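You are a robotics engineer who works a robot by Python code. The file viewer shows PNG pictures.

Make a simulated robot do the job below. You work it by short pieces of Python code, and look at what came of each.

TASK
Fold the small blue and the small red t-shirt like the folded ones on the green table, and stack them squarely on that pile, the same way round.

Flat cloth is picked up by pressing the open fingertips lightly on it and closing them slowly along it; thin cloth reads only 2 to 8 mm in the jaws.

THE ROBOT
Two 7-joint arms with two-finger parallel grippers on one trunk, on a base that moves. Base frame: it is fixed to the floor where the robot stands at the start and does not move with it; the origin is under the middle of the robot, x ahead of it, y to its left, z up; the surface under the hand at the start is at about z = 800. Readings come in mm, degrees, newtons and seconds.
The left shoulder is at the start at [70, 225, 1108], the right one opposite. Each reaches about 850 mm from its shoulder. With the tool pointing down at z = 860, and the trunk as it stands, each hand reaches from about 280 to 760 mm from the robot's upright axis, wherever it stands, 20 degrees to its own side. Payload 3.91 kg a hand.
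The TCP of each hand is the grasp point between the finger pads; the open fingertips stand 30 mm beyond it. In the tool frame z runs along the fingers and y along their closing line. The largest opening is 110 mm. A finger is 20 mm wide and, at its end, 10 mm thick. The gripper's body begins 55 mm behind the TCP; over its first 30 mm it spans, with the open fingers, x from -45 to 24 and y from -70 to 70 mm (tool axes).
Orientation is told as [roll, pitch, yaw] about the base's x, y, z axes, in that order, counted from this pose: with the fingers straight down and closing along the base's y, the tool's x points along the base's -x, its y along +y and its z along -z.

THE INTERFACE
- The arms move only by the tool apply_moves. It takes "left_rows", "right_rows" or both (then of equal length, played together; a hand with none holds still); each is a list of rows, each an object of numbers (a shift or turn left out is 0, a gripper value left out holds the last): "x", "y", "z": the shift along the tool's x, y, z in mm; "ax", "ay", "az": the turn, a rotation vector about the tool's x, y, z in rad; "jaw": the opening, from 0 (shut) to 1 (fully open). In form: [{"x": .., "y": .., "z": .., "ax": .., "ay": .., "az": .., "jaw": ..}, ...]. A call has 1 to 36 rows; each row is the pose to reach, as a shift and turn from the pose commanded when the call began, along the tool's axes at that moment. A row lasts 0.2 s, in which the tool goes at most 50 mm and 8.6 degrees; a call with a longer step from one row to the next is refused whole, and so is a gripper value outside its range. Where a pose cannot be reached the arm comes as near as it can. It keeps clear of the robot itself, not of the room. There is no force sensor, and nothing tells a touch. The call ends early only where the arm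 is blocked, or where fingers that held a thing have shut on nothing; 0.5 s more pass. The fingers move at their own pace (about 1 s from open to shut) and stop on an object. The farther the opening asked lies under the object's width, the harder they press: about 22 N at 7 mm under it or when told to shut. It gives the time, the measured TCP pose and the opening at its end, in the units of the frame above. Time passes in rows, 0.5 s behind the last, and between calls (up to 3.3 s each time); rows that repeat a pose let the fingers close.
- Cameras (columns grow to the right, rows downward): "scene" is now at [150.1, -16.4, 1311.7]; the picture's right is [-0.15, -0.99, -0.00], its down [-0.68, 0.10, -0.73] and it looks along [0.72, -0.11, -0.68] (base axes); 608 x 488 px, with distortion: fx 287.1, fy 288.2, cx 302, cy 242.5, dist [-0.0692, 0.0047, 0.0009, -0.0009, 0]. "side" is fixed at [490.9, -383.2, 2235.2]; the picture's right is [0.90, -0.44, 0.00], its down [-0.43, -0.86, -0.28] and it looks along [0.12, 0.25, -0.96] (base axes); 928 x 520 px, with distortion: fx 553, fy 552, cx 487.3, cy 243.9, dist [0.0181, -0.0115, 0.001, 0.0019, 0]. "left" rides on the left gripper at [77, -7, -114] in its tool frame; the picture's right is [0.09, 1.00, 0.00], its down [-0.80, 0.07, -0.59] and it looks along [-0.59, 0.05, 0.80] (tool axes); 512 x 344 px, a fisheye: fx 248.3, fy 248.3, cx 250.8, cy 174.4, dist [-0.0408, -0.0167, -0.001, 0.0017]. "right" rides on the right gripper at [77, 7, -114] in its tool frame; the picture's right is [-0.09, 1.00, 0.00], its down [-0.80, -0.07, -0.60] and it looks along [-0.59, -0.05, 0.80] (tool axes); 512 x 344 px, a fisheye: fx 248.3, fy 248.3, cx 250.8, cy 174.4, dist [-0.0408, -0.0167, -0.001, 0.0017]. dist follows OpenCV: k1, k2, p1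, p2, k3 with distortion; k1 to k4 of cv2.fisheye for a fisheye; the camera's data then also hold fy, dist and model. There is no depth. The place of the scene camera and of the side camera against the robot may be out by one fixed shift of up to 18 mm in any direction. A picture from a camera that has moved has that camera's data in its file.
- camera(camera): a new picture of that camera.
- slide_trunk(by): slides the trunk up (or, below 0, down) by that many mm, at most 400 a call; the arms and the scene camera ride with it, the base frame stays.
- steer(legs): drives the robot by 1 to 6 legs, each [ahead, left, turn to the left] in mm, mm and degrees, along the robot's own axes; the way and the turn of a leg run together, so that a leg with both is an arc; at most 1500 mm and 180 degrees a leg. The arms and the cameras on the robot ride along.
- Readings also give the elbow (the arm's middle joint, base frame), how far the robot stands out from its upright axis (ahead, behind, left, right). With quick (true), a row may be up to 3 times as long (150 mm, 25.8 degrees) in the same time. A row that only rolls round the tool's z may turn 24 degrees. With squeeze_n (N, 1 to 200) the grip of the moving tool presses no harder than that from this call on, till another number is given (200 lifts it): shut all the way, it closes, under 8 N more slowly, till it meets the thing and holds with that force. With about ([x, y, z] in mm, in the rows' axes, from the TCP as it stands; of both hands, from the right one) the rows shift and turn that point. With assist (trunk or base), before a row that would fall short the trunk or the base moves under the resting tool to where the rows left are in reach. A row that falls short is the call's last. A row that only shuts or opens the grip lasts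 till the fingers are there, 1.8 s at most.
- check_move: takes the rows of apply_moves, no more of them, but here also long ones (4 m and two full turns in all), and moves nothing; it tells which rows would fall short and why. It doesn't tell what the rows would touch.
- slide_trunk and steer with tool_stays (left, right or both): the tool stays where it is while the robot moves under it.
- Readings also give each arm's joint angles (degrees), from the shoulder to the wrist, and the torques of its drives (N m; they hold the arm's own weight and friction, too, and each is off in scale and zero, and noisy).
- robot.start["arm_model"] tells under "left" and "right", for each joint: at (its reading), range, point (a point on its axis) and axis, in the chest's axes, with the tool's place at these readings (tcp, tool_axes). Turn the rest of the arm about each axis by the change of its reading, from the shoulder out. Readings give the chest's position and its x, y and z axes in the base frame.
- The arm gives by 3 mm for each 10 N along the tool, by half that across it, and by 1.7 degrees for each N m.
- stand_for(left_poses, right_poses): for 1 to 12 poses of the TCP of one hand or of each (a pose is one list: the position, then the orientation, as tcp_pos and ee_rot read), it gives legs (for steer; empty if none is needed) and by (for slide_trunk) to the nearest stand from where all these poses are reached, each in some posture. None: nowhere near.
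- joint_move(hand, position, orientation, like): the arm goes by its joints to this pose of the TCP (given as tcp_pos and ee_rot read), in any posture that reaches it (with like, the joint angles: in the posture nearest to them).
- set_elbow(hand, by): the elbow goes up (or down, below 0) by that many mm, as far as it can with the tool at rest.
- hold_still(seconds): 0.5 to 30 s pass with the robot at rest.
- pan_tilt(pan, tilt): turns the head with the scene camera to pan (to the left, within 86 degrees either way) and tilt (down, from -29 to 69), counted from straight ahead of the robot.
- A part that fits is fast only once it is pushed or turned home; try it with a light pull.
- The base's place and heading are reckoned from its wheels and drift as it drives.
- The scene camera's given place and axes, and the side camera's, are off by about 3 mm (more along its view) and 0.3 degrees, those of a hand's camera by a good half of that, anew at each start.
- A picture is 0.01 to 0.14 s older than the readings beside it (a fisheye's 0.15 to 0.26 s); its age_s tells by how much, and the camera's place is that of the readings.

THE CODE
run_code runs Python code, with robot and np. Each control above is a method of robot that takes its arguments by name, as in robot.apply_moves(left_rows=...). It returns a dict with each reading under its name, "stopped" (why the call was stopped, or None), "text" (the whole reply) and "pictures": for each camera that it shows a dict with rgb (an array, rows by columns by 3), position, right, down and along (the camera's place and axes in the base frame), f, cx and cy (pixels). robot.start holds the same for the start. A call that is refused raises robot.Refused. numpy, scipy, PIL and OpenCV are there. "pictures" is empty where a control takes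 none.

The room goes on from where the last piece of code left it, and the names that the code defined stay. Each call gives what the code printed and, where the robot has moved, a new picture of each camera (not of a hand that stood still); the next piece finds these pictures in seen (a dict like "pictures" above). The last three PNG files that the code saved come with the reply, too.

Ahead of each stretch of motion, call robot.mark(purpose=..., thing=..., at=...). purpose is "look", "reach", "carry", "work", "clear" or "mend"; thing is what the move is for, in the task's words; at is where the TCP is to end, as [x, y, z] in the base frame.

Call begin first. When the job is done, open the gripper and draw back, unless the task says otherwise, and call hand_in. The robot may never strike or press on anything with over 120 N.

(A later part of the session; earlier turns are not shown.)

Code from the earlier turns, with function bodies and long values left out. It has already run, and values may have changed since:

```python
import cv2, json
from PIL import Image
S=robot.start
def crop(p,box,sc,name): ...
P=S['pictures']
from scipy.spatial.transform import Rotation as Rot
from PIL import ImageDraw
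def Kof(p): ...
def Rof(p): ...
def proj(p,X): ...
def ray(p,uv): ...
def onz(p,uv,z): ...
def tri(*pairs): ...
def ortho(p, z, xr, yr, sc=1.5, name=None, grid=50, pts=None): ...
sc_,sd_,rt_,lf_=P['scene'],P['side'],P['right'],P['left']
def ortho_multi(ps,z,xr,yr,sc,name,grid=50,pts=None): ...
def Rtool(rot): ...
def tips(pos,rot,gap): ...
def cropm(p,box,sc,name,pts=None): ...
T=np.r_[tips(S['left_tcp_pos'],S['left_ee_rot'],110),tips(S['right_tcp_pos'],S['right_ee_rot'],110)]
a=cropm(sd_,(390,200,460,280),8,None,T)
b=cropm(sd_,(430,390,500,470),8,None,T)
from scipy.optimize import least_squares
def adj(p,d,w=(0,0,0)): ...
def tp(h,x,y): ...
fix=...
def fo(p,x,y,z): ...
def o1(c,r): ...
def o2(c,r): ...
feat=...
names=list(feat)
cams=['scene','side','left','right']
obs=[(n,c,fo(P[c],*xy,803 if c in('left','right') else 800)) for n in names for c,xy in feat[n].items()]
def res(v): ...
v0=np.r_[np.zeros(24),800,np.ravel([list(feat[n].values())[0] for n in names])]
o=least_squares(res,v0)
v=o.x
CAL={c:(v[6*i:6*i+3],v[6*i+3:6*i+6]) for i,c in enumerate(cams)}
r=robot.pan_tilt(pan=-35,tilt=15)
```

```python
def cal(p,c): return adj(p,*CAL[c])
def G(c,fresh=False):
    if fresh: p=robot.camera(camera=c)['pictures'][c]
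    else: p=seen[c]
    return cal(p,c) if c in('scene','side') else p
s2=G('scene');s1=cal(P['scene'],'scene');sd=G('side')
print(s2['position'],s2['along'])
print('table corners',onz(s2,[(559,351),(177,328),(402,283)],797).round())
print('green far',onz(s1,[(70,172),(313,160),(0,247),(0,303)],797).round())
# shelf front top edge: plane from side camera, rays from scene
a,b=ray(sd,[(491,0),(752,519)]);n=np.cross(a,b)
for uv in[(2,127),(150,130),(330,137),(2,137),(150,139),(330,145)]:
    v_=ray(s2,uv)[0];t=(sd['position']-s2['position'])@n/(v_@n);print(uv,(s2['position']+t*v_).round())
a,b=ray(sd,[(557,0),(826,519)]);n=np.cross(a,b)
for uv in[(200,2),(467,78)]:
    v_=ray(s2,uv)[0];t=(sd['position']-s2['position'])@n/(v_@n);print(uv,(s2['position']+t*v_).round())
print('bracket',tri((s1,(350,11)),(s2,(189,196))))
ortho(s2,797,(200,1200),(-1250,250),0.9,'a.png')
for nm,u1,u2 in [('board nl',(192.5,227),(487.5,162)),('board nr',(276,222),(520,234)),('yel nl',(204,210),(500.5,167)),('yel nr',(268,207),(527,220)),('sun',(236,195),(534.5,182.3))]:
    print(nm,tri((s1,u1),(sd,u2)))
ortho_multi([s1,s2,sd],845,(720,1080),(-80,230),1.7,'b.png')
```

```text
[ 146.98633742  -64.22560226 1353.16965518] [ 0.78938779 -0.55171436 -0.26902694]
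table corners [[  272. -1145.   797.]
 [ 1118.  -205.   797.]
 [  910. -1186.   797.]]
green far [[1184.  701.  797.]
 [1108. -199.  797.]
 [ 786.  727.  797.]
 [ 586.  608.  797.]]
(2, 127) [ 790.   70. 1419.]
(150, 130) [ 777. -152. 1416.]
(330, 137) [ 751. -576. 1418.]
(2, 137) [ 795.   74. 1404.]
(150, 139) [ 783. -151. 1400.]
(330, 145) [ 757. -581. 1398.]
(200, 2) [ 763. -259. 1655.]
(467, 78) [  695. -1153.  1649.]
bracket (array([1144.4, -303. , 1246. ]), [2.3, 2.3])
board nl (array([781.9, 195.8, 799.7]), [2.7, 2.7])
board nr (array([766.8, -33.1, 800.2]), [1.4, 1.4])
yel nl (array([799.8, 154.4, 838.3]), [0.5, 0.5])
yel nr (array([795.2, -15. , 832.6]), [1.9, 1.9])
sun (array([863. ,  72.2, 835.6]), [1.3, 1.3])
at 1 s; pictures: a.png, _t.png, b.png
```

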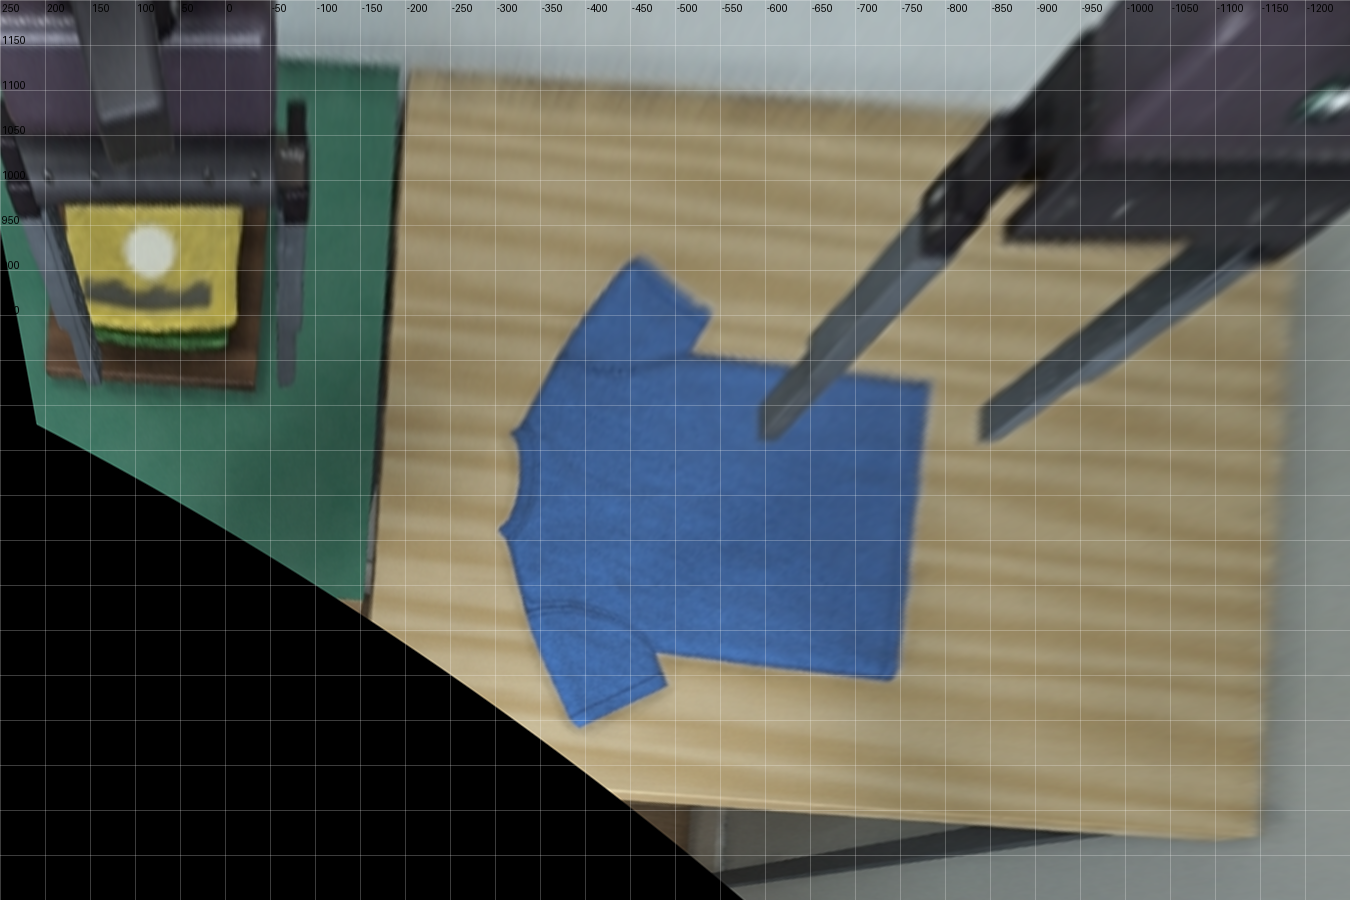

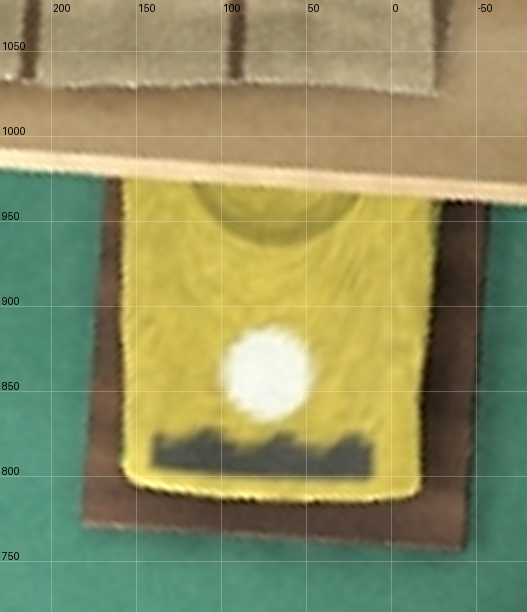

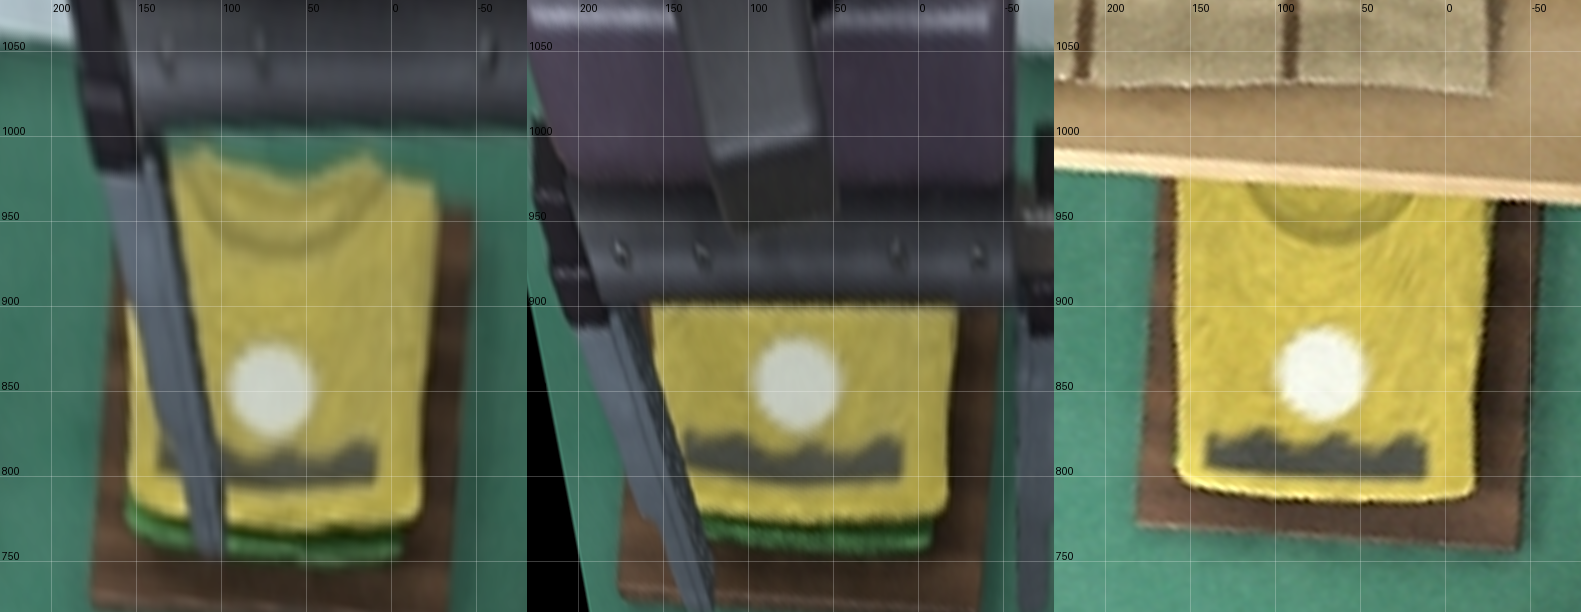

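```python
import time
AM=S['arm_model']
def fk(h,q,full=False):
    m=AM[h];R=np.eye(3);t=np.zeros(3);ax=[];pt=[]
    for i in range(7):
        a=np.array(m['axis'][i]);a=a/np.linalg.norm(a);p=np.array(m['point'][i])
        ax.append(R@a);pt.append(R@p+t)
        th=np.radians(q[i]-m['at'][i]);K=np.array([[0,-a[2],a[1]],[a[2],0,-a[0]],[-a[1],a[0],0]])
        Ri=np.eye(3)+np.sin(th)*K+(1-np.cos(th))*K@K
        t=R@(p-Ri@p)+t;R=R@Ri
    X=R@np.array(m['tcp'])+t;RT=R@np.array(m['tool_axes']).T
    return (X,RT,np.array(ax),np.array(pt)) if full else (X,RT)
def ik(h,X,RT,q0,it=60):
    lo,hi=np.array(AM[h]['range']).T;q=np.array(q0,float)
    for k in range(it):
        x,R,ax,pt=fk(h,q,True)
        e=np.r_[(X-x)/300,Rot.from_matrix(RT@R.T).as_rotvec()]
        J=np.r_[np.cross(ax,x-pt).T/300,ax.T]
        mid=(lo+hi)/2;half=(hi-lo)/2;u=(q-mid)/half
        g=-0.08*u**7
        W=np.ones(7)
        for _ in range(3):
            Jw=J*W;Ji=Jw.T@np.linalg.inv(Jw@Jw.T+1e-3*np.eye(6))
            dq=W*(Ji@e+((np.eye(7)-Ji@Jw)@g if k<it-10 else 0))
            bad=((q>=hi-1e-6)&(dq>0))|((q<=lo+1e-6)&(dq<0))
            if not bad.any():break
            W[bad]=0
        dq=np.degrees(dq);dq*=min(1,12/max(abs(dq).max(),1e-9));q=np.clip(q+dq,lo,hi)
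    x,R,ax,pt=fk(h,q,True)
    return q,np.linalg.norm(X-x),np.degrees(np.linalg.norm(Rot.from_matrix(RT@R.T).as_rotvec())),pt
def Rz(a): return Rot.from_euler('z',a,degrees=True).as_matrix()
def ori(yaw,tilt=0,toward=0):
    # fingers lean by tilt so that they point toward the compass direction 'toward'
    d=np.array([np.cos(np.radians(toward)),np.sin(np.radians(toward)),0]);axis=np.cross([0,0,-1.],d)
    return Rot.from_rotvec(axis*np.radians(tilt)).as_matrix()@Rtool([0,0,yaw])
def sim(h,poses,stand,cz=1107.4,q0=None,show=True):
    Rb=Rz(stand[2]);c=np.array([stand[0],stand[1],cz])+Rb@np.array([2.5,-2.3,0])
    q=np.array(q0 if q0 is not None else ST[h+'_joint angles']);out=[]
    for X,R in poses:
        q,e,a,pt=ik(h,Rb.T@(np.array(X)-c),Rb.T@R,q)
        out.append((e,a))
        if show: print(h,np.round(X),'err',round(e,1),round(a,1),'q',q.round(),'elbow',(c+Rb@pt[3]).round())
    return q,out
ST=r
C0=np.array([663,-310.5]);U=np.array([-.117,-.993]);V=np.array([.993,-.117]);HD=-6.7
def sw(s,w,z): return np.r_[C0+U*s+V*w,z]
for stand in [(150,-500,-5)]:
  for cz in (1107,):
    print(stand,cz)
    sim('left',[(sw(115,245,826),ori(HD-90)),(sw(115,87,980),ori(HD-90,20,HD)),(sw(115,-71,826),ori(HD-90,45,HD)),(sw(115,-245,826),ori(HD-90)),(sw(115,-87,980),ori(HD-90,-20,HD)),(sw(115,71,826),ori(HD-90,-45,HD))],stand,cz)
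    sim('right',[(sw(440,150,826),ori(HD+90)),(sw(440,87,900),ori(HD+90,20,HD)),(sw(440,24,826),ori(HD+90,45,HD)),(sw(440,-150,826),ori(HD+90)),(sw(440,-87,900),ori(HD+90,-20,HD)),(sw(440,-24,826),ori(HD+90,-45,HD))],stand,cz)
ortho(sd,0,(-900,700),(-1300,900),0.5,'a.png',100)
```

```text
(150, -500, -5) 1107
left [ 893. -453.  826.] err 45.7 5.8 q [  94.   -8. -147.   22.  -56.   55.   48.] elbow [ 528. -361. 1114.]
left [ 736. -435.  980.] err 0.0 0.0 q [ 124.   26. -115.   91.  -70.   12.   63.] elbow [ 482. -189. 1255.]
left [ 579. -416.  826.] err 0.0 0.0 q [ 102.   33. -120.  135.  -72.  -53.   99.] elbow [ 507. -156. 1152.]
left [ 406. -396.  826.] err 8.0 0.9 q [ 94.  39. -99. 144. -84.  -3. 103.] elbow [ 497. -131. 1120.]
left [ 563. -415.  980.] err 0.0 0.0 q [ 137.   21. -129.  103.  -72.   57.   67.] elbow [ 449. -207. 1307.]
left [ 720. -433.  826.] err 76.7 11.7 q [ 105.   -4. -147.   56.  -72.   78.   45.] elbow [ 527. -337. 1169.]
right [ 760. -765.  826.] err 52.5 7.8 q [-66. 147.  48.  82. -56.  22.  51.] elbow [ 427. -902. 1202.]
right [ 698. -758.  900.] err 0.0 0.0 q [-54. 144.  47. 101. -56.   7.  63.] elbow [ 394. -913. 1245.]
right [ 635. -750.  826.] err 0.0 0.0 q [-58. 138.  33. 125. -34. -41.  68.] elbow [ 383. -941. 1217.]
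right [ 463. -730.  826.] err 0.0 0.0 q [-48. 136.  37. 136. -56.   7.  82.] elbow [ 356. -945. 1247.]
right [ 525. -737.  900.] err 0.0 0.0 q [-48. 146.  43. 109. -69.  44.  65.] elbow [ 385. -902. 1269.]
right [ 588. -745.  826.] err 69.4 10.7 q [-66. 147.  47.  90. -84.  51.  43.] elbow [ 427. -902. 1202.]
at 1 s; pictures: a.png
```

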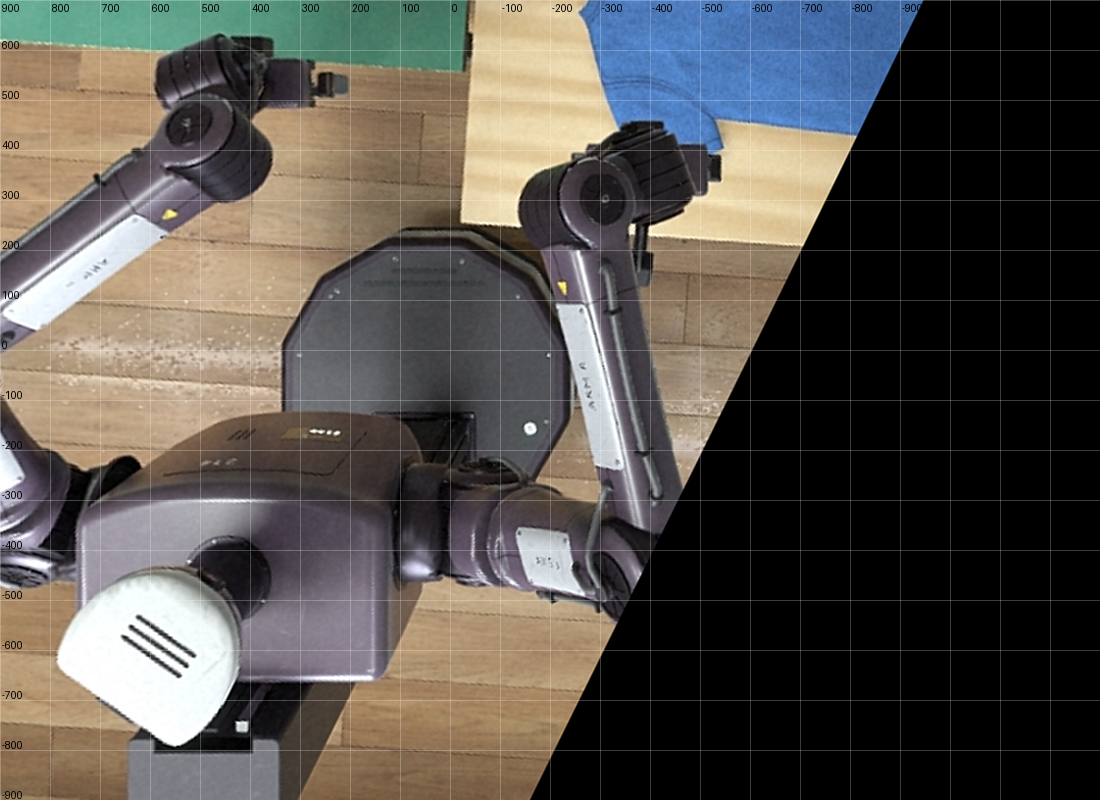

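```python
rng=np.random.default_rng(0)
def allsol(h,X,R,stand,cz=1107.4,n=25):
    Rb=Rz(stand[2]);c=np.array([stand[0],stand[1],cz])+Rb@np.array([2.5,-2.3,0])
    lo,hi=np.array(AM[h]['range']).T;o=[]
    for i in range(n):
        q,e,a,pt=ik(h,Rb.T@(np.array(X)-c),Rb.T@R,rng.uniform(lo,hi))
        if e<1.5 and a<.5 and all(abs(q-p[0]).max()>15 for p in o): o.append((q,(c+Rb@pt[3])))
    for q,el in sorted(o,key=lambda t:t[1][2]): print('  ',h,q.round(),'elbow',el.round(),'margin',np.minimum(q-lo,hi-q).min().round())
    return o
stand=(150,-500,-5)
for h,X,R in[('right',sw(440,150,826),ori(HD+90)),('right',sw(440,-24,826),ori(HD+90,-30,HD)),('right',sw(440,-150,826),ori(HD+90)),('left',sw(115,245,826),ori(HD-90,15,HD)),('left',sw(115,71,826),ori(HD-90,-30,HD)),('left',sw(115,-245,826),ori(HD-90,15,HD))]:
    print(h,X.round());allsol(h,X,R,stand)
for h in('left','right'):
    x,R,ax,pt=fk(h,AM[h]['at'],True);print(np.linalg.norm(pt[3]-pt[1]),np.linalg.norm(pt[5]-pt[3]),np.linalg.norm(x-pt[5]))
```

```text
right [ 760. -765.  826.]
   right [  43.   -2.    2.   68.   -7. -111.  -81.] elbow [ 419. -740.  904.] margin 4.0
   right [  98.   17. -118.   49.  -76.   22.   34.] elbow [ 481. -827. 1142.] margin 8.0
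   right [106. -17. 137.  56.  62.  36. 140.] elbow [ 487. -679. 1176.] margin 6.0
right [ 588. -745.  826.]
   right [ 110.   20. -137.   78.  -77.   51.   45.] elbow [ 463. -844. 1194.] margin 7.0
   right [114. -20. 146.  79.  73.  53. 140.] elbow [ 473. -662. 1209.] margin 1.0
right [ 463. -730.  826.]
   right [ 108.   56. -114.  134.  -77.    1.   78.] elbow [ 351. -985. 1156.] margin 7.0
   right [-52. 132.  42. 136. -60.   6.  81.] elbow [ 355. -957. 1229.] margin 8.0
left [ 893. -453.  826.]
   left [ 59.  -9.  -7.  39.   7. -84. -87.] elbow [ 498. -355.  975.] margin 14.0
   left [  67.  -15.    1.   26.   41.  -76. -120.] elbow [ 504. -384. 1012.] margin 8.0
   left [ 72.  -2. -17.  21. -46. -71. -36.] elbow [ 525. -325. 1032.] margin 19.0
   left [  91.  -10. -147.   16.  -51.   44.   48.] elbow [ 525. -371. 1096.] margin 0.0
   left [ 92. -12. 145.  18.  48.  45. 146.] elbow [ 529. -357. 1101.] margin 2.0
left [ 720. -433.  826.]
left [ 406. -396.  826.]
300.6274272251286 314.4748956594151 190.00557886546386
300.66995194066203 303.0419772902758 190.00510519457103
at 1 s; pictures: none, as the robot has not moved
```

```python
QL=[110,20,-120,90,-70,20,60];QR=[110,20,-120,90,-70,20,50]
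def test(paths,stand,cz):
    o=[]
    for h,ps in paths.items():
        q,out=sim(h,ps,stand,cz,q0=QL if h=='left' else QR,show=False);o+= [e+5*a for e,a in out]
    return np.round(o).astype(int)
far={'left':[(sw(115,240,826),ori(HD-90)),(sw(115,87,970),ori(HD-90,20,HD)),(sw(115,-66,826),ori(HD-90,35,HD))],
     'right':[(sw(440,145,826),ori(HD+90)),(sw(440,29,826),ori(HD+90,40,HD))]}
near={'left':[(sw(115,-240,826),ori(HD-90)),(sw(115,-87,970),ori(HD-90,-15,HD)),(sw(115,66,826),ori(HD-90,-30,HD))],
     'right':[(sw(440,-145,826),ori(HD+90)),(sw(440,-29,826),ori(HD+90,-30,HD))]}
for x in(170,200,230):
  for y,hd in((-500,-5),(-550,-5),(-500,-15),(-550,-15)):
    for cz in(1107,):
        print(x,y,hd,cz,test(far,(x,y,hd),cz),test(near,(x,y,hd),cz))
```

```text
170 -500 -5 1107 [58  0  0  0  0] [25  0 25  0  0]
170 -550 -5 1107 [42  0  0  0  0] [51  0 17  0  0]
170 -500 -15 1107 [5 0 0 0 0] [67  0  0  0  0]
170 -550 -15 1107 [0 0 7 0 0] [92  0  0  0  0]
200 -500 -5 1107 [20  0  0  0  0] [49  0  0  0  0]
200 -550 -5 1107 [3 0 0 0 0] [79  0  0  0  0]
200 -500 -15 1107 [ 0  0 13  0  0] [89  0  0  0  0]
200 -550 -15 1107 [ 0  0 34  0  0] [118   0   0   0   0]
230 -500 -5 1107 [0 0 0 0 0] [70  0  0 27  0]
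230 -550 -5 1107 [ 0  0 23  0  0] [104   0   0  20   0]
230 -500 -15 1107 [ 0  0 36  0  0] [106   0   0   0   0]
230 -550 -15 1107 [ 0  0 59  0  0] [141   0   0   0   0]
at 1 s; pictures: none, as the robot has not moved
```

```python
near={'left':[(sw(115,-232,826),ori(HD-90)),(sw(115,-87,970),ori(HD-90,-15,HD)),(sw(115,62,826),ori(HD-90,-20,HD)),(sw(115,62,826),ori(HD-90,-30,HD))],
     'right':[(sw(440,-145,826),ori(HD+90)),(sw(440,-29,826),ori(HD+90,-30,HD))]}
for x in(110,130,150):
  for y,hd in((-450,-5),(-500,-5),(-450,-15),(-500,-15)):
    print(x,y,hd,[test(near,(x,y,hd),cz) for cz in(1050,1107,1160)])
for st in[(215,-530,-6),(220,-520,-6)]: print(st,test(far,st,1107))
```

```text
110 -450 -5 [array([ 0,  0, 48, 95,  0, 11]), array([  0,   0,  41, 101,   0,   0]), array([  0,   0,  51, 104,   0,   0])]
110 -500 -5 [array([ 0,  0, 35, 93,  0,  0]), array([ 0,  0, 36, 91,  0,  0]), array([ 0,  0, 34, 94,  0,  0])]
110 -450 -15 [array([ 0,  0,  6, 56,  0, 31]), array([ 0,  0,  0, 62,  0, 21]), array([ 0,  0,  0, 60,  0, 18])]
110 -500 -15 [array([25,  0,  0, 51,  0, 21]), array([ 7,  0,  0, 40,  0, 12]), array([ 0,  0,  0, 62,  0, 11])]
130 -450 -5 [array([ 0,  0, 26, 75,  0,  0]), array([ 0,  0, 23, 75,  0,  0]), array([ 0,  0, 25, 83,  0,  0])]
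130 -500 -5 [array([ 0,  0, 11, 62,  0,  0]), array([ 0,  0,  5, 56,  0,  0]), array([ 0,  0,  7, 70,  0,  0])]
130 -450 -15 [array([12,  0,  0, 39,  0, 16]), array([ 0,  0,  0, 47,  0,  4]), array([ 0,  0,  0, 36,  0,  1])]
130 -500 -15 [array([45,  0,  0, 34,  0,  4]), array([25,  0,  0, 23,  0,  0]), array([ 0,  0,  0, 19,  0,  0])]
150 -450 -5 [array([ 0,  0,  4, 59,  0,  0]), array([ 0,  0,  0, 54,  0,  0]), array([ 0,  0,  1, 59,  0,  0])]
150 -500 -5 [array([18,  0,  0, 45,  0,  0]), array([ 0,  0,  0, 49,  0,  0]), array([ 0,  0,  0, 49,  0,  0])]
150 -450 -15 [array([28,  0,  0, 22,  0,  0]), array([ 9,  0,  0, 13,  0,  0]), array([ 0,  0,  0, 30,  0,  0])]
150 -500 -15 [array([64,  0,  0, 18,  0,  0]), array([43,  0,  0,  5,  0,  0]), array([9, 0, 0, 1, 0, 0])]
(215, -530, -6) [0 0 5 0 0]
(220, -520, -6) [0 0 4 0 0]
at 1 s; pictures: none, as the robot has not moved
```

```python
from scipy.spatial.transform import Slerp
from scipy.interpolate import PchipInterpolator, CubicSpline
CMD={};JAW={'left':1.,'right':1.}
def sync(r,hs=('left','right')):
    global ST;ST=r
    for h in hs: CMD[h]=(np.array(r[h+'_tcp_pos'],float),Rtool(r[h+'_ee_rot']))
def rep(r):
    print('t',r['t'],'stopped',r['stopped'],'base',r['robot x, y, heading'],'chest',r['chest position'])
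    for h in('left','right'):
        print(h,r[h+'_tcp_pos'],r[h+'_ee_rot'],'gap',r[h+'_finger_gap'],'d',(np.array(r[h+'_tcp_pos'])-CMD[h][0]).round(1),'q',np.round(r[h+'_joint angles']).astype(int).tolist(),'el',r[h+'_elbow'])
def eul(R): return Rot.from_matrix(R@np.diag([-1.,1,-1])).as_euler('xyz',degrees=True).round(2).tolist()
def torows(h,ps):
    p0,R0=CMD[h];o=[]
    for X,R,j in ps:
        d=R0.T@(np.array(X)-p0);w=Rot.from_matrix(R0.T@R).as_rotvec()
        o.append(dict(x=float(d[0]),y=float(d[1]),z=float(d[2]),ax=float(w[0]),ay=float(w[1]),az=float(w[2]),jaw=float(np.clip(j,0,1))))
    return o
def mkargs(L,R):
    a={};n=max(len(L or[]),len(R or[]))
    if L: L=L+[L[-1]]*(n-len(L));a['left_rows']=torows('left',L)
    if R: R=R+[R[-1]]*(n-len(R));a['right_rows']=torows('right',R)
    return a
def chk(L=None,R=None):
    r=robot.check_move(**mkargs(L,R));print(r['text'][:900]);return r
def play(L=None,R=None,quiet=False,**kw):
    global ST
    r=robot.apply_moves(**mkargs(L,R),**kw);ST=r
    for h,ps in(('left',L),('right',R)):
        if ps: CMD[h]=(np.array(ps[-1][0],float),ps[-1][1]);JAW[h]=ps[-1][2]
    if not quiet: rep(r)
    t=r['text'];i=t.find('t: ')
    if i>0: print('MSG',t[:i])
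    ex=[l for l in t.split('\n') if l and not any(l.startswith(k) for k in('t:','left_','right_','trunk t','robot x','stands','chest','head'))]
    if ex: print('EXTRA',ex)
    return r
def path(h,wps,n=None,start=None,v=40,w=7,ease=0.6,jaw0=None):
    # wps: (pos,R or None,jaw or None); smooth curve through them
    X0,R0=(start or CMD[h])[:2];j0=(start[2] if start and len(start)>2 else JAW[h])
    Xs=[np.array(X0,float)];Rs=[R0];Js=[j0]
    for X,R,j in wps: Xs.append(np.array(X,float));Rs.append(Rs[-1] if R is None else R);Js.append(Js[-1] if j is None else j)
    Xs=np.array(Xs);RR=Rot.from_matrix(Rs)
    d=np.maximum(np.linalg.norm(np.diff(Xs,axis=0),axis=1)/v,np.degrees((RR[1:]*RR[:-1].inv()).magnitude())/w)+1e-3
    T=np.r_[0,np.cumsum(d)]
    if n is None: n=max(2,int(np.ceil(T[-1]*(1+.35*ease))))
    u=np.arange(1,n+1)/n;u=(1-ease)*u+ease*(.5-.5*np.cos(np.pi*u));t=np.clip(u*T[-1],0,T[-1])
    Pp=PchipInterpolator(T,Xs)(t);Rr=Slerp(T,RR)(t).as_matrix();Jj=np.interp(t,T,Js)
    return [(Pp[i],Rr[i],float(Jj[i])) for i in range(n)]
def both(wl,wr,n=None,**k):
    if n is None: n=max(len(path('left',wl,**k)),len(path('right',wr,**k)))
    return path('left',wl,n,**k),path('right',wr,n,**k)
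def goto(x,y,hd,**k):
    x0,y0,h0=ST['robot x, y, heading'];th=np.radians(hd-h0)
    d=(Rz(-h0)@np.array([x-x0,y-y0,0]))[:2]
    if abs(th)>1e-4:
        M=np.array([[np.sin(th),np.cos(th)-1],[1-np.cos(th),np.sin(th)]])/th;d=np.linalg.solve(M,d)
    r=robot.steer(legs=[[float(d[0]),float(d[1]),float(hd-h0)]],**k);sync(r);rep(r);return r
sync(ST)
robot.mark(purpose='reach',thing='the small blue t-shirt, near hem corner',at=[467,-730,830])
r=robot.joint_move(hand='right',position=[370,-230,970],orientation=[0,0,89],like=[120,45,-115,120,-70,20,65])
sync(r);rep(r)
```

```text
t 7.7 stopped None base [1.7, 0.5, -0.0] chest [4.2, -1.6, 1107.6]
left [512.8, -4.9, 1065.7] [0.1, 0.1, 0.0] gap 109.9 d [0. 0. 0.] q [138, -2, -124, 72, -75, 56, 157] el [277.0, 198.0, 1324.0]
right [369.9, -229.3, 970.5] [0.3, -0.3, 88.8] gap 109.9 d [0. 0. 0.] q [147, 54, -127, 129, -80, 31, 69] el [185.0, -458.0, 1260.0]
at 8 s; pictures: scene, right, side
```

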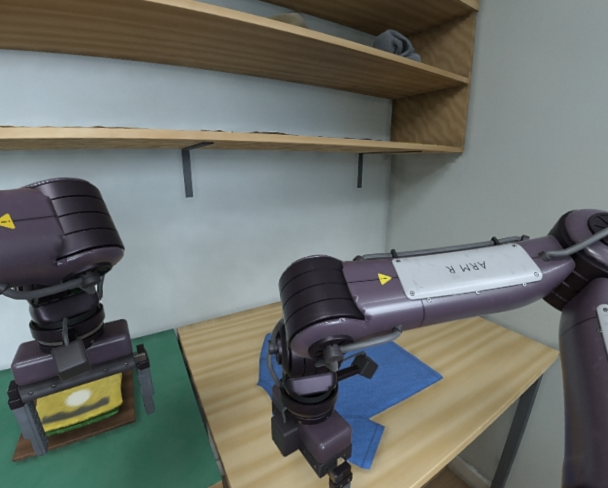

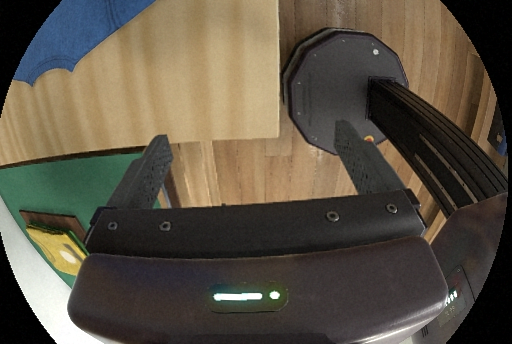

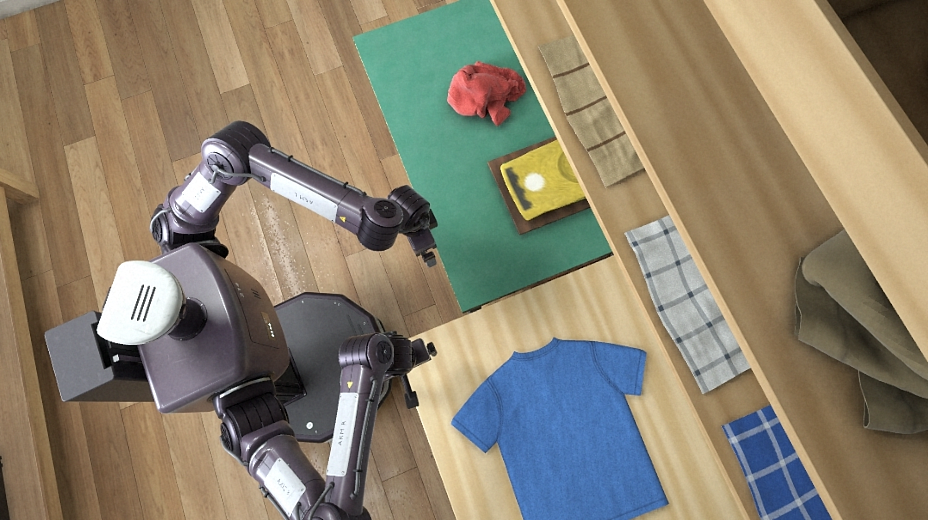

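```python
print('leg foot',onz(s1,[(333,446),(341,449),(548,409),(553,417)],0).round())
print('green legs',onz(s1,[(310,398),(319,398),(112,410),(120,408)],0).round())
rt2=G('right')
print('wood corner',tri((rt2,(279.5,136.5)),(rt_,(376,18))))
for z in(250,300): print(z,onz(rt2,[(281,72),(410,80),(335,28),(340,155)],z).round(),onz(G('side'),[(392,365),(320,293),(320,442)],z).round())
print('white dot',tri((rt2,(375.5,51.5)),(G('side'),(309,425.5))))
print('behind',onz(G('side'),[(35,195),(20,300),(52,500)],0).round(),onz(G('side'),[(35,195),(20,300),(52,500)],800).round())
```

```text
leg foot [[  368.  -167.     0.]
 [  354.  -195.     0.]
 [  324. -1112.     0.]
 [  291. -1112.     0.]]
green legs [[ 558. -109.    0.]
 [ 552. -146.    0.]
 [ 616.  730.    0.]
 [ 621.  697.    0.]]
wood corner (array([ 342.1, -174.9,  838. ]), [0.8, 0.8])
250 [[ 274. -108.  250.]
 [-260.  -84.  250.]
 [  76. -266.  250.]
 [  42.  253.  250.]] [[ 249. -126.  250.]
 [ 116.  226.  250.]
 [ -71. -252.  250.]]
300 [[ 280. -120.  300.]
 [-223.  -97.  300.]
 [  93. -268.  300.]
 [  61.  219.  300.]] [[ 255. -133.  300.]
 [ 125.  210.  300.]
 [ -57. -256.  300.]]
white dot (array([ -87.2, -185.9,  243.4]), [0.4, 0.4])
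behind [[ -874.  1246.     0.]
 [-1038.   817.     0.]
 [-1105.    15.     0.]] [[-386.  662.  800.]
 [-491.  386.  800.]
 [-534. -129.  800.]]
at 8 s; pictures: none, as the robot has not moved
```

```python
def legs_to(pts):
    x0,y0,h0=ST['robot x, y, heading'];L=[]
    for x,y,hd in pts:
        th=np.radians(hd-h0);d=(Rz(-h0)@np.array([x-x0,y-y0,0]))[:2]
        if abs(th)>1e-4: d=np.linalg.solve(np.array([[np.sin(th),np.cos(th)-1],[1-np.cos(th),np.sin(th)]])/th,d)
        L.append([float(d[0]),float(d[1]),float(hd-h0)]);x0,y0,h0=x,y,hd
    return L
def drive(pts,**k):
    r=robot.steer(legs=legs_to(pts),**k);sync(r);rep(r);return r
robot.mark(purpose='reach',thing='the small blue t-shirt',at=[467,-730,830])
drive([(30,-280,-3),(150,-480,-6)])
r=robot.pan_tilt(pan=0,tilt=50);sync(r)
```

```text
t 11.7 stopped None base [147.2, -480.2, -5.9] chest [149.9, -480.5, 1107.6]
left [655.2, -539.0, 1064.8] [0.2, 0.1, -6.2] gap 109.9 d [0. 0. 0.] q [138, -2, -124, 72, -75, 56, 157] el [442.0, -311.0, 1324.0]
right [488.9, -746.8, 969.7] [0.3, -0.2, 82.6] gap 109.9 d [0. 0. 0.] q [147, 54, -127, 129, -80, 31, 69] el [280.0, -952.0, 1260.0]
at 13 s; pictures: scene, right, left, side
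```

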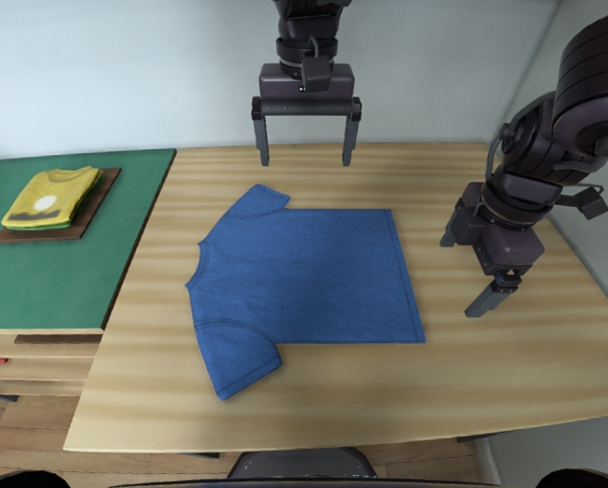

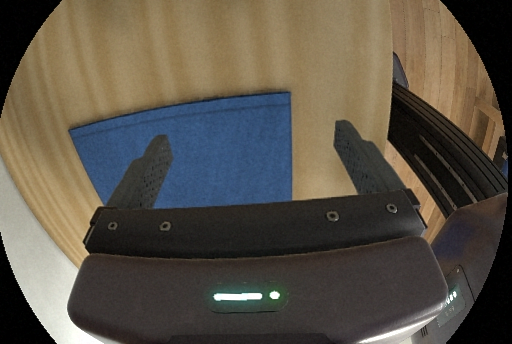

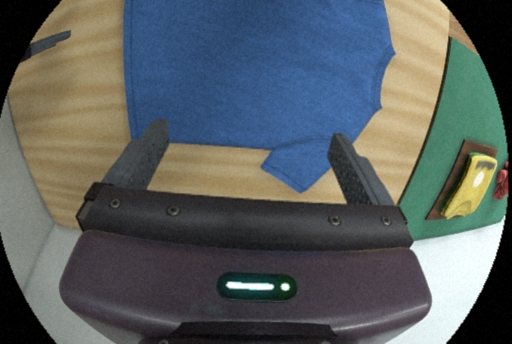

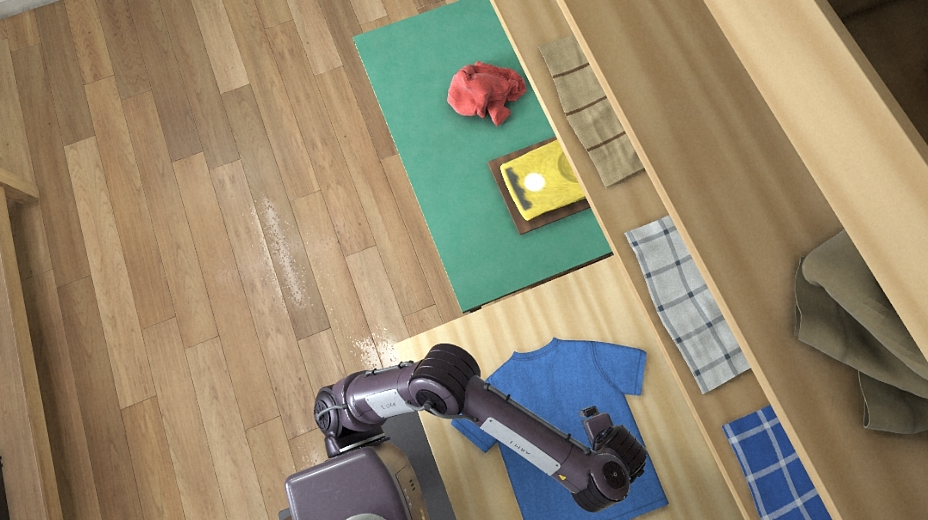

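```python
def ortho_multi(ps,z,xr,yr,sc,name,grid=50,pts=None,axis=1):
    ims=[]
    for i,p in enumerate(ps):
        ortho(p,z,xr,yr,sc,'/tmp/_t.bmp',grid,pts); ims.append(np.array(Image.open('/tmp/_t.bmp')))
    Image.fromarray(np.concatenate(ims,axis)).save(name)
sA,rA,lA=G('scene'),G('right'),G('left')
def mask(p,col):
    hsv=cv2.cvtColor(np.ascontiguousarray(p['rgb']),cv2.COLOR_RGB2HSV).astype(int)
    if col=='blue': return (hsv[...,0]>98)&(hsv[...,0]<120)&(hsv[...,1]>95)&(hsv[...,2]>35)
    if col=='red': return ((hsv[...,0]<8)|(hsv[...,0]>170))&(hsv[...,1]>110)&(hsv[...,2]>50)
print('hem near',tri((sA,(425.3,342.3)),(rA,(290.5,92))))
print('hem far',tri((sA,(391,209)),(rA,(68.5,130.5)),(lA,(131,139.5))))
print('far sleeve tip',tri((sA,(259.5,183)),(lA,(301.5,193))))
print('collar near',tri((sA,(185,285.5)),(lA,(396,54))))
print('collar far',tri((sA,(197.5,244)),(lA,(382,108))))
ortho(sA,800,(330,960),(-850,-250),1.6,'a.png')
ortho_multi([rA,lA],800,(330,960),(-850,-250),1.3,'b.png')
crop(sA,(0,155,130,250),8,'c.png')
```

```text
hem near (array([ 442.8, -726.4,  800.6]), [0.3, 0.3])
hem far (array([ 770.2, -764.9,  804.5]), [1.4, 2.4, 1.2])
far sleeve tip (array([ 892.1, -445.1,  815. ]), [2.7, 2.7])
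collar near (array([ 608.1, -291. ,  799.4]), [1.4, 1.4])
collar far (array([ 714. , -303.8,  799.3]), [1.1, 1.1])
at 13 s; pictures: a.png, b.png, c.png
```

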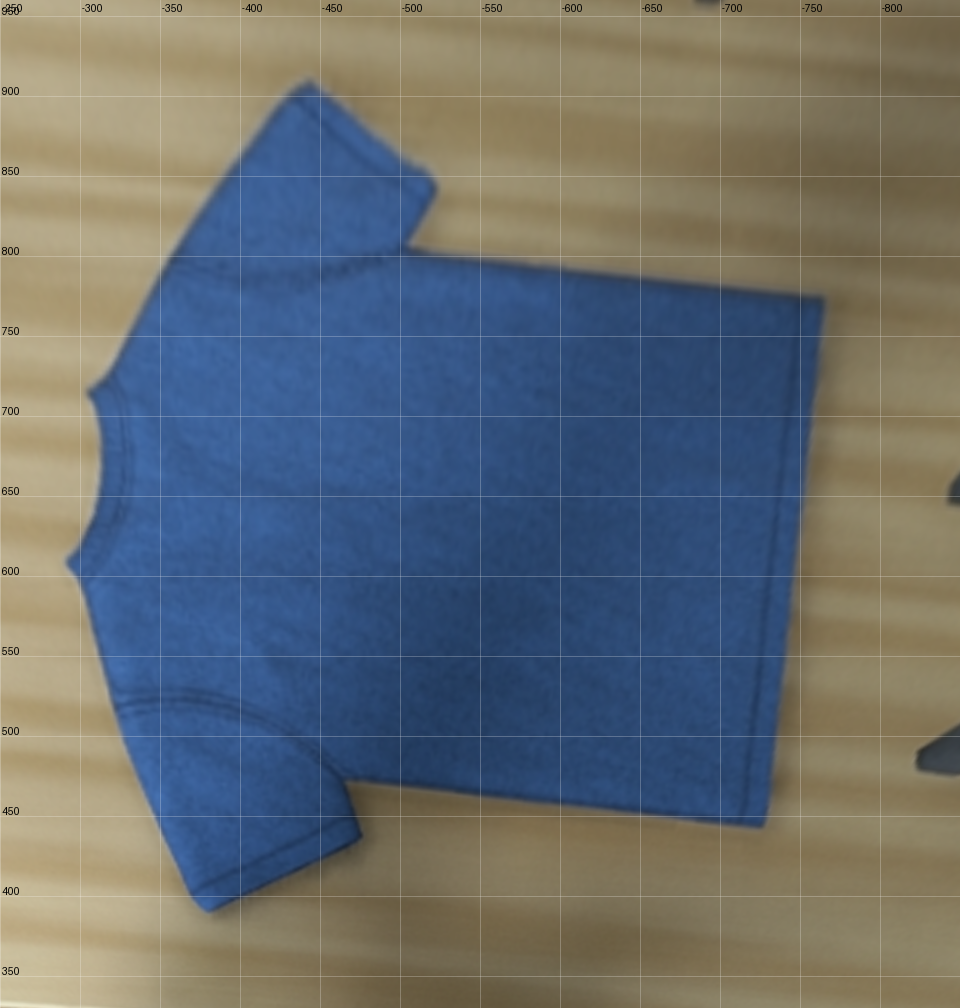

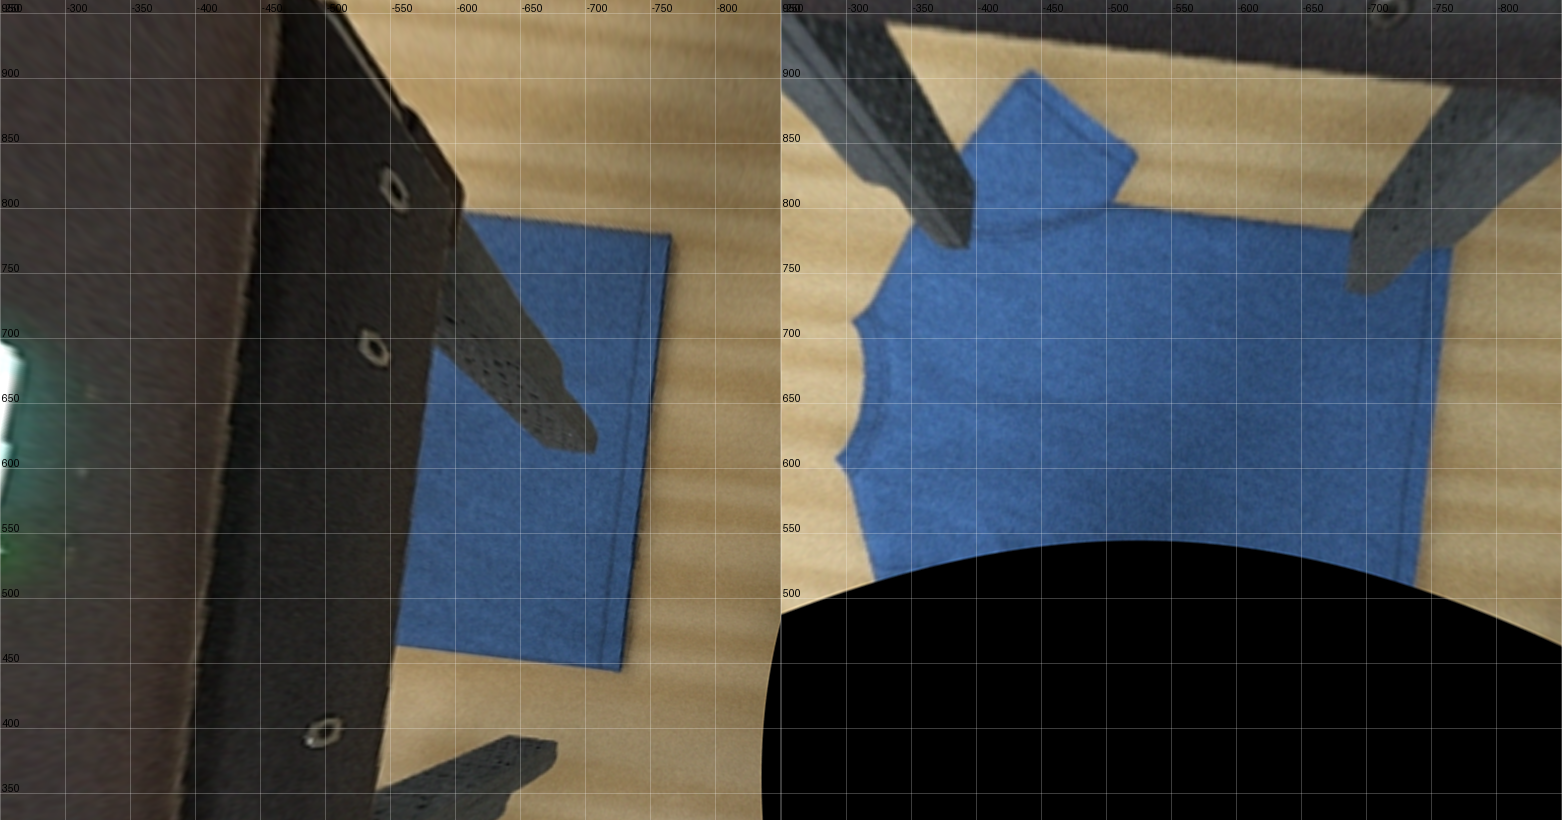

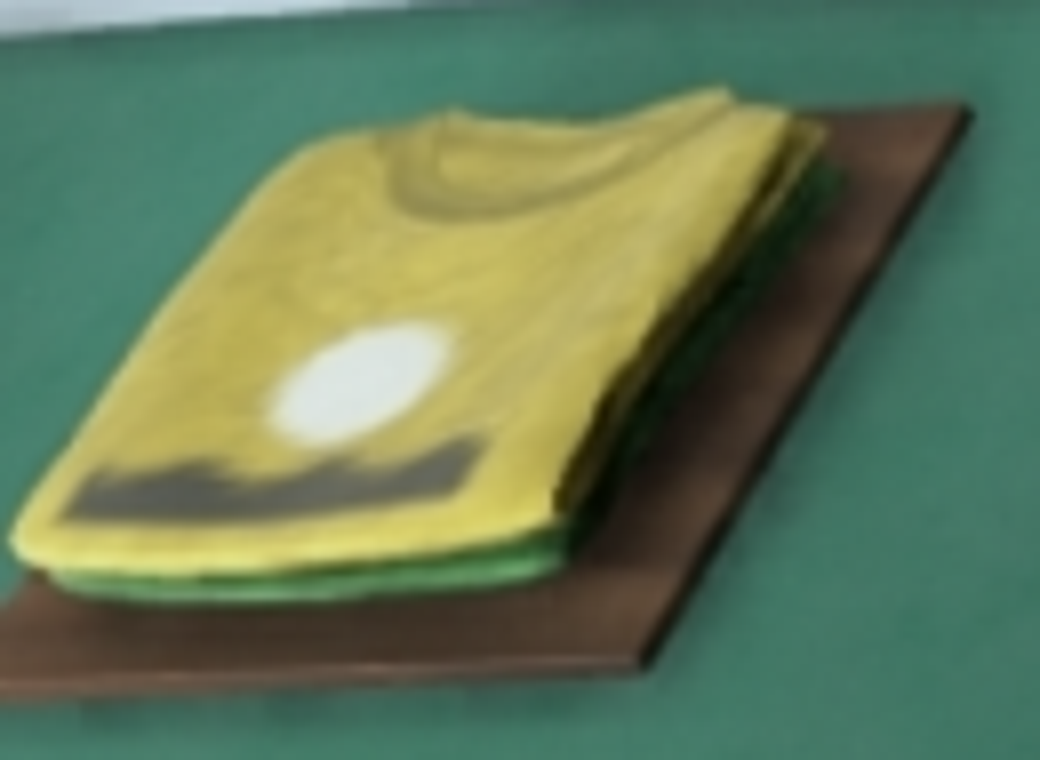

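```python
C0=np.array([661.5,-297.5]);U=np.array([-.117,-.993]);V=np.array([.993,-.117]);HD=-6.7
g=34
pl=sw(120,-250+g/2,848);pr=sw(433,-160+g/2,848)
L,R=both([(sw(150,-170,960),ori(HD-60),.5),(pl+[0,0,25],ori(HD-90),g/110),(pl,None,None)],[(pr+[0,0,40],ori(HD+90),g/110),(pr,None,None)])
print(len(L));chk(L,R)
```

```text
17
left hand would fall short: row 14, 15, 16, 17 (row 14: joint 4, 5 at its end (1 is at the shoulder); short by 22.0 mm and 6.0 degrees; the last pose is in reach with the trunk moved by 50.0 mm; with assist the robot looks for a place from which the rows are in reach)
at 13 s; pictures: scene, side
```

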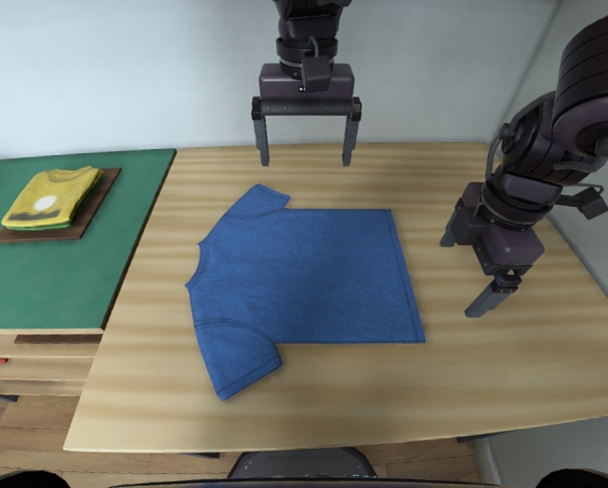

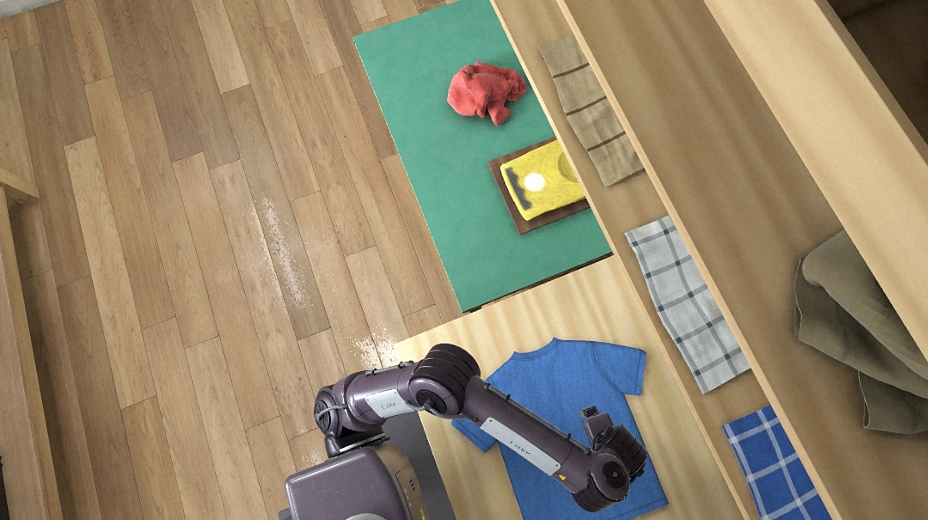

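```python
robot.mark(purpose='reach',thing='the small blue t-shirt, near sleeve and hem corner',at=pl.round().tolist())
r=robot.slide_trunk(by=55);sync(r)
L,R=both([(sw(150,-170,960),ori(HD-60),.5),(pl+[0,0,22],ori(HD-90),g/110),(pl,None,None)],[(pr+[0,0,40],ori(HD+90),g/110),(pr,None,None)])
c=chk(L,R)
print(c.keys())
if 'fall short' not in c['text']: r=play(L,R)
```

```text
every row is in reach
dict_keys(['stopped', 'text', 'every row is in reach', 'pictures'])
t 19.1 stopped None base [147.3, -480.3, -5.9] chest [149.3, -478.4, 1163.4]
left [414.9, -387.5, 848.8] [0.2, 0.1, -96.9] gap 33.0 d [-1.2  1.9  0.8] q [99, 35, -112, 142, -74, -9, 104] el [509.0, -132.0, 1198.0]
right [468.2, -710.3, 848.5] [0.1, -0.1, 83.0] gap 35.3 d [-0.6  0.4  0.5] q [111, 51, -126, 131, -67, -2, 76] el [358.0, -950.0, 1226.0]
EXTRA ["left joints allow a turn about the tool's z of: [280.0, -70.0]", "right joints allow a turn about the tool's z of: [100.0, -250.0]"]
at 19 s; pictures: scene, right, left, side
```

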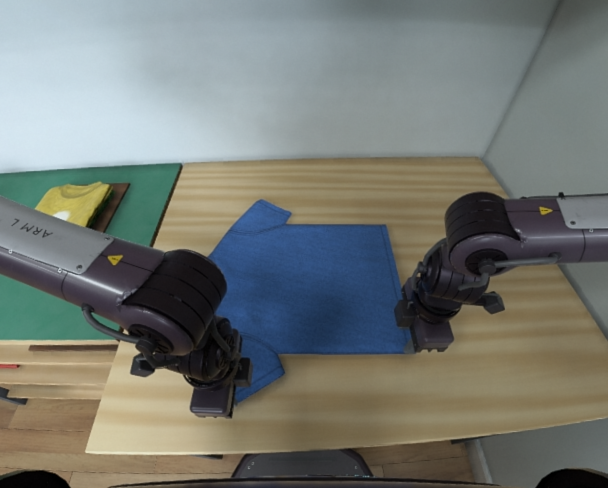

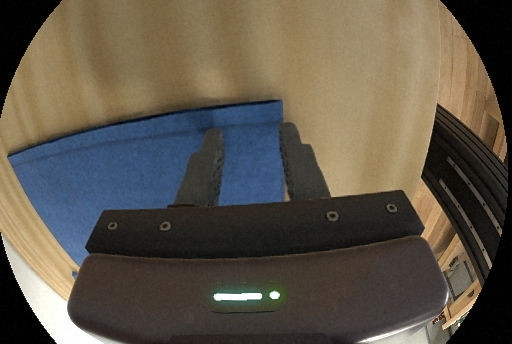

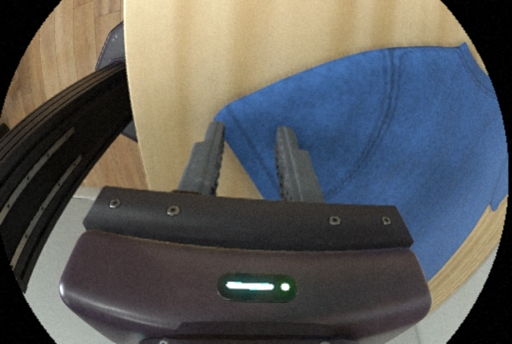

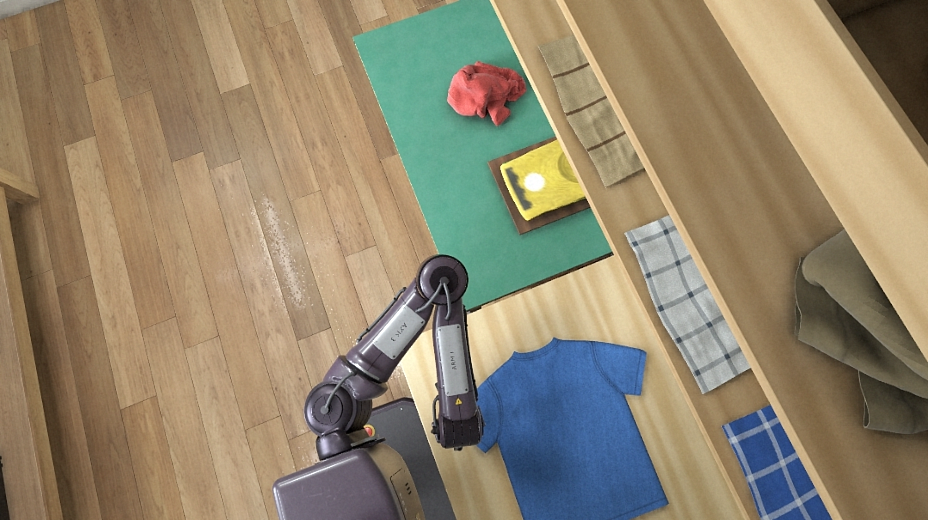

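```python
rB,lB=G('right'),G('left')
def landing(h,z):
    T=tips(ST[h+'_tcp_pos'],ST[h+'_ee_rot'],ST[h+'_finger_gap']);T2=T.copy();T2[:,2]=z;return np.r_[T,T2]
cropm(rB,(170,70,340,200),7,'a.png',landing('right',802))
cropm(lB,(170,70,340,200),7,'b.png',landing('left',802))
print('hem near',tri((rB,(282.5,99.5)),(rA,(290.5,92)),(sA,(425.3,342.3))),tri((rB,(282.5,99.5)),(sA,(425.3,342.3))))
print('hem far',tri((rB,(7,157)),(lA,(131,139.5))))
print('collar near',tri((lB,(466,42.5)),(lA,(396,54))))
print('sleeve tip',tri((lB,(214.5,117)),(sA,(222.5,400))))
print(ST['left_joint torques'],ST['right_joint torques'])
```

```text
hem near (array([ 442.6, -726.7,  800.1]), [0.8, 0.8, 0.1]) (array([ 442.4, -727.1,  799.8]), [0.4, 0.4])
hem far (array([ 769.5, -764.6,  805.9]), [1.6, 1.6])
collar near (array([ 608.4, -291.4,  802.5]), [0.0, 0.0])
sleeve tip (array([ 390.2, -379.4,  800.4]), [0.3, 0.3])
[6.65, -0.7, 8.65, 1.15, -0.31, -0.13, 0.03] [9.28, -1.2, 7.4, 0.44, -0.03, -0.05, 0.01]
at 19 s; pictures: a.png, b.png
```

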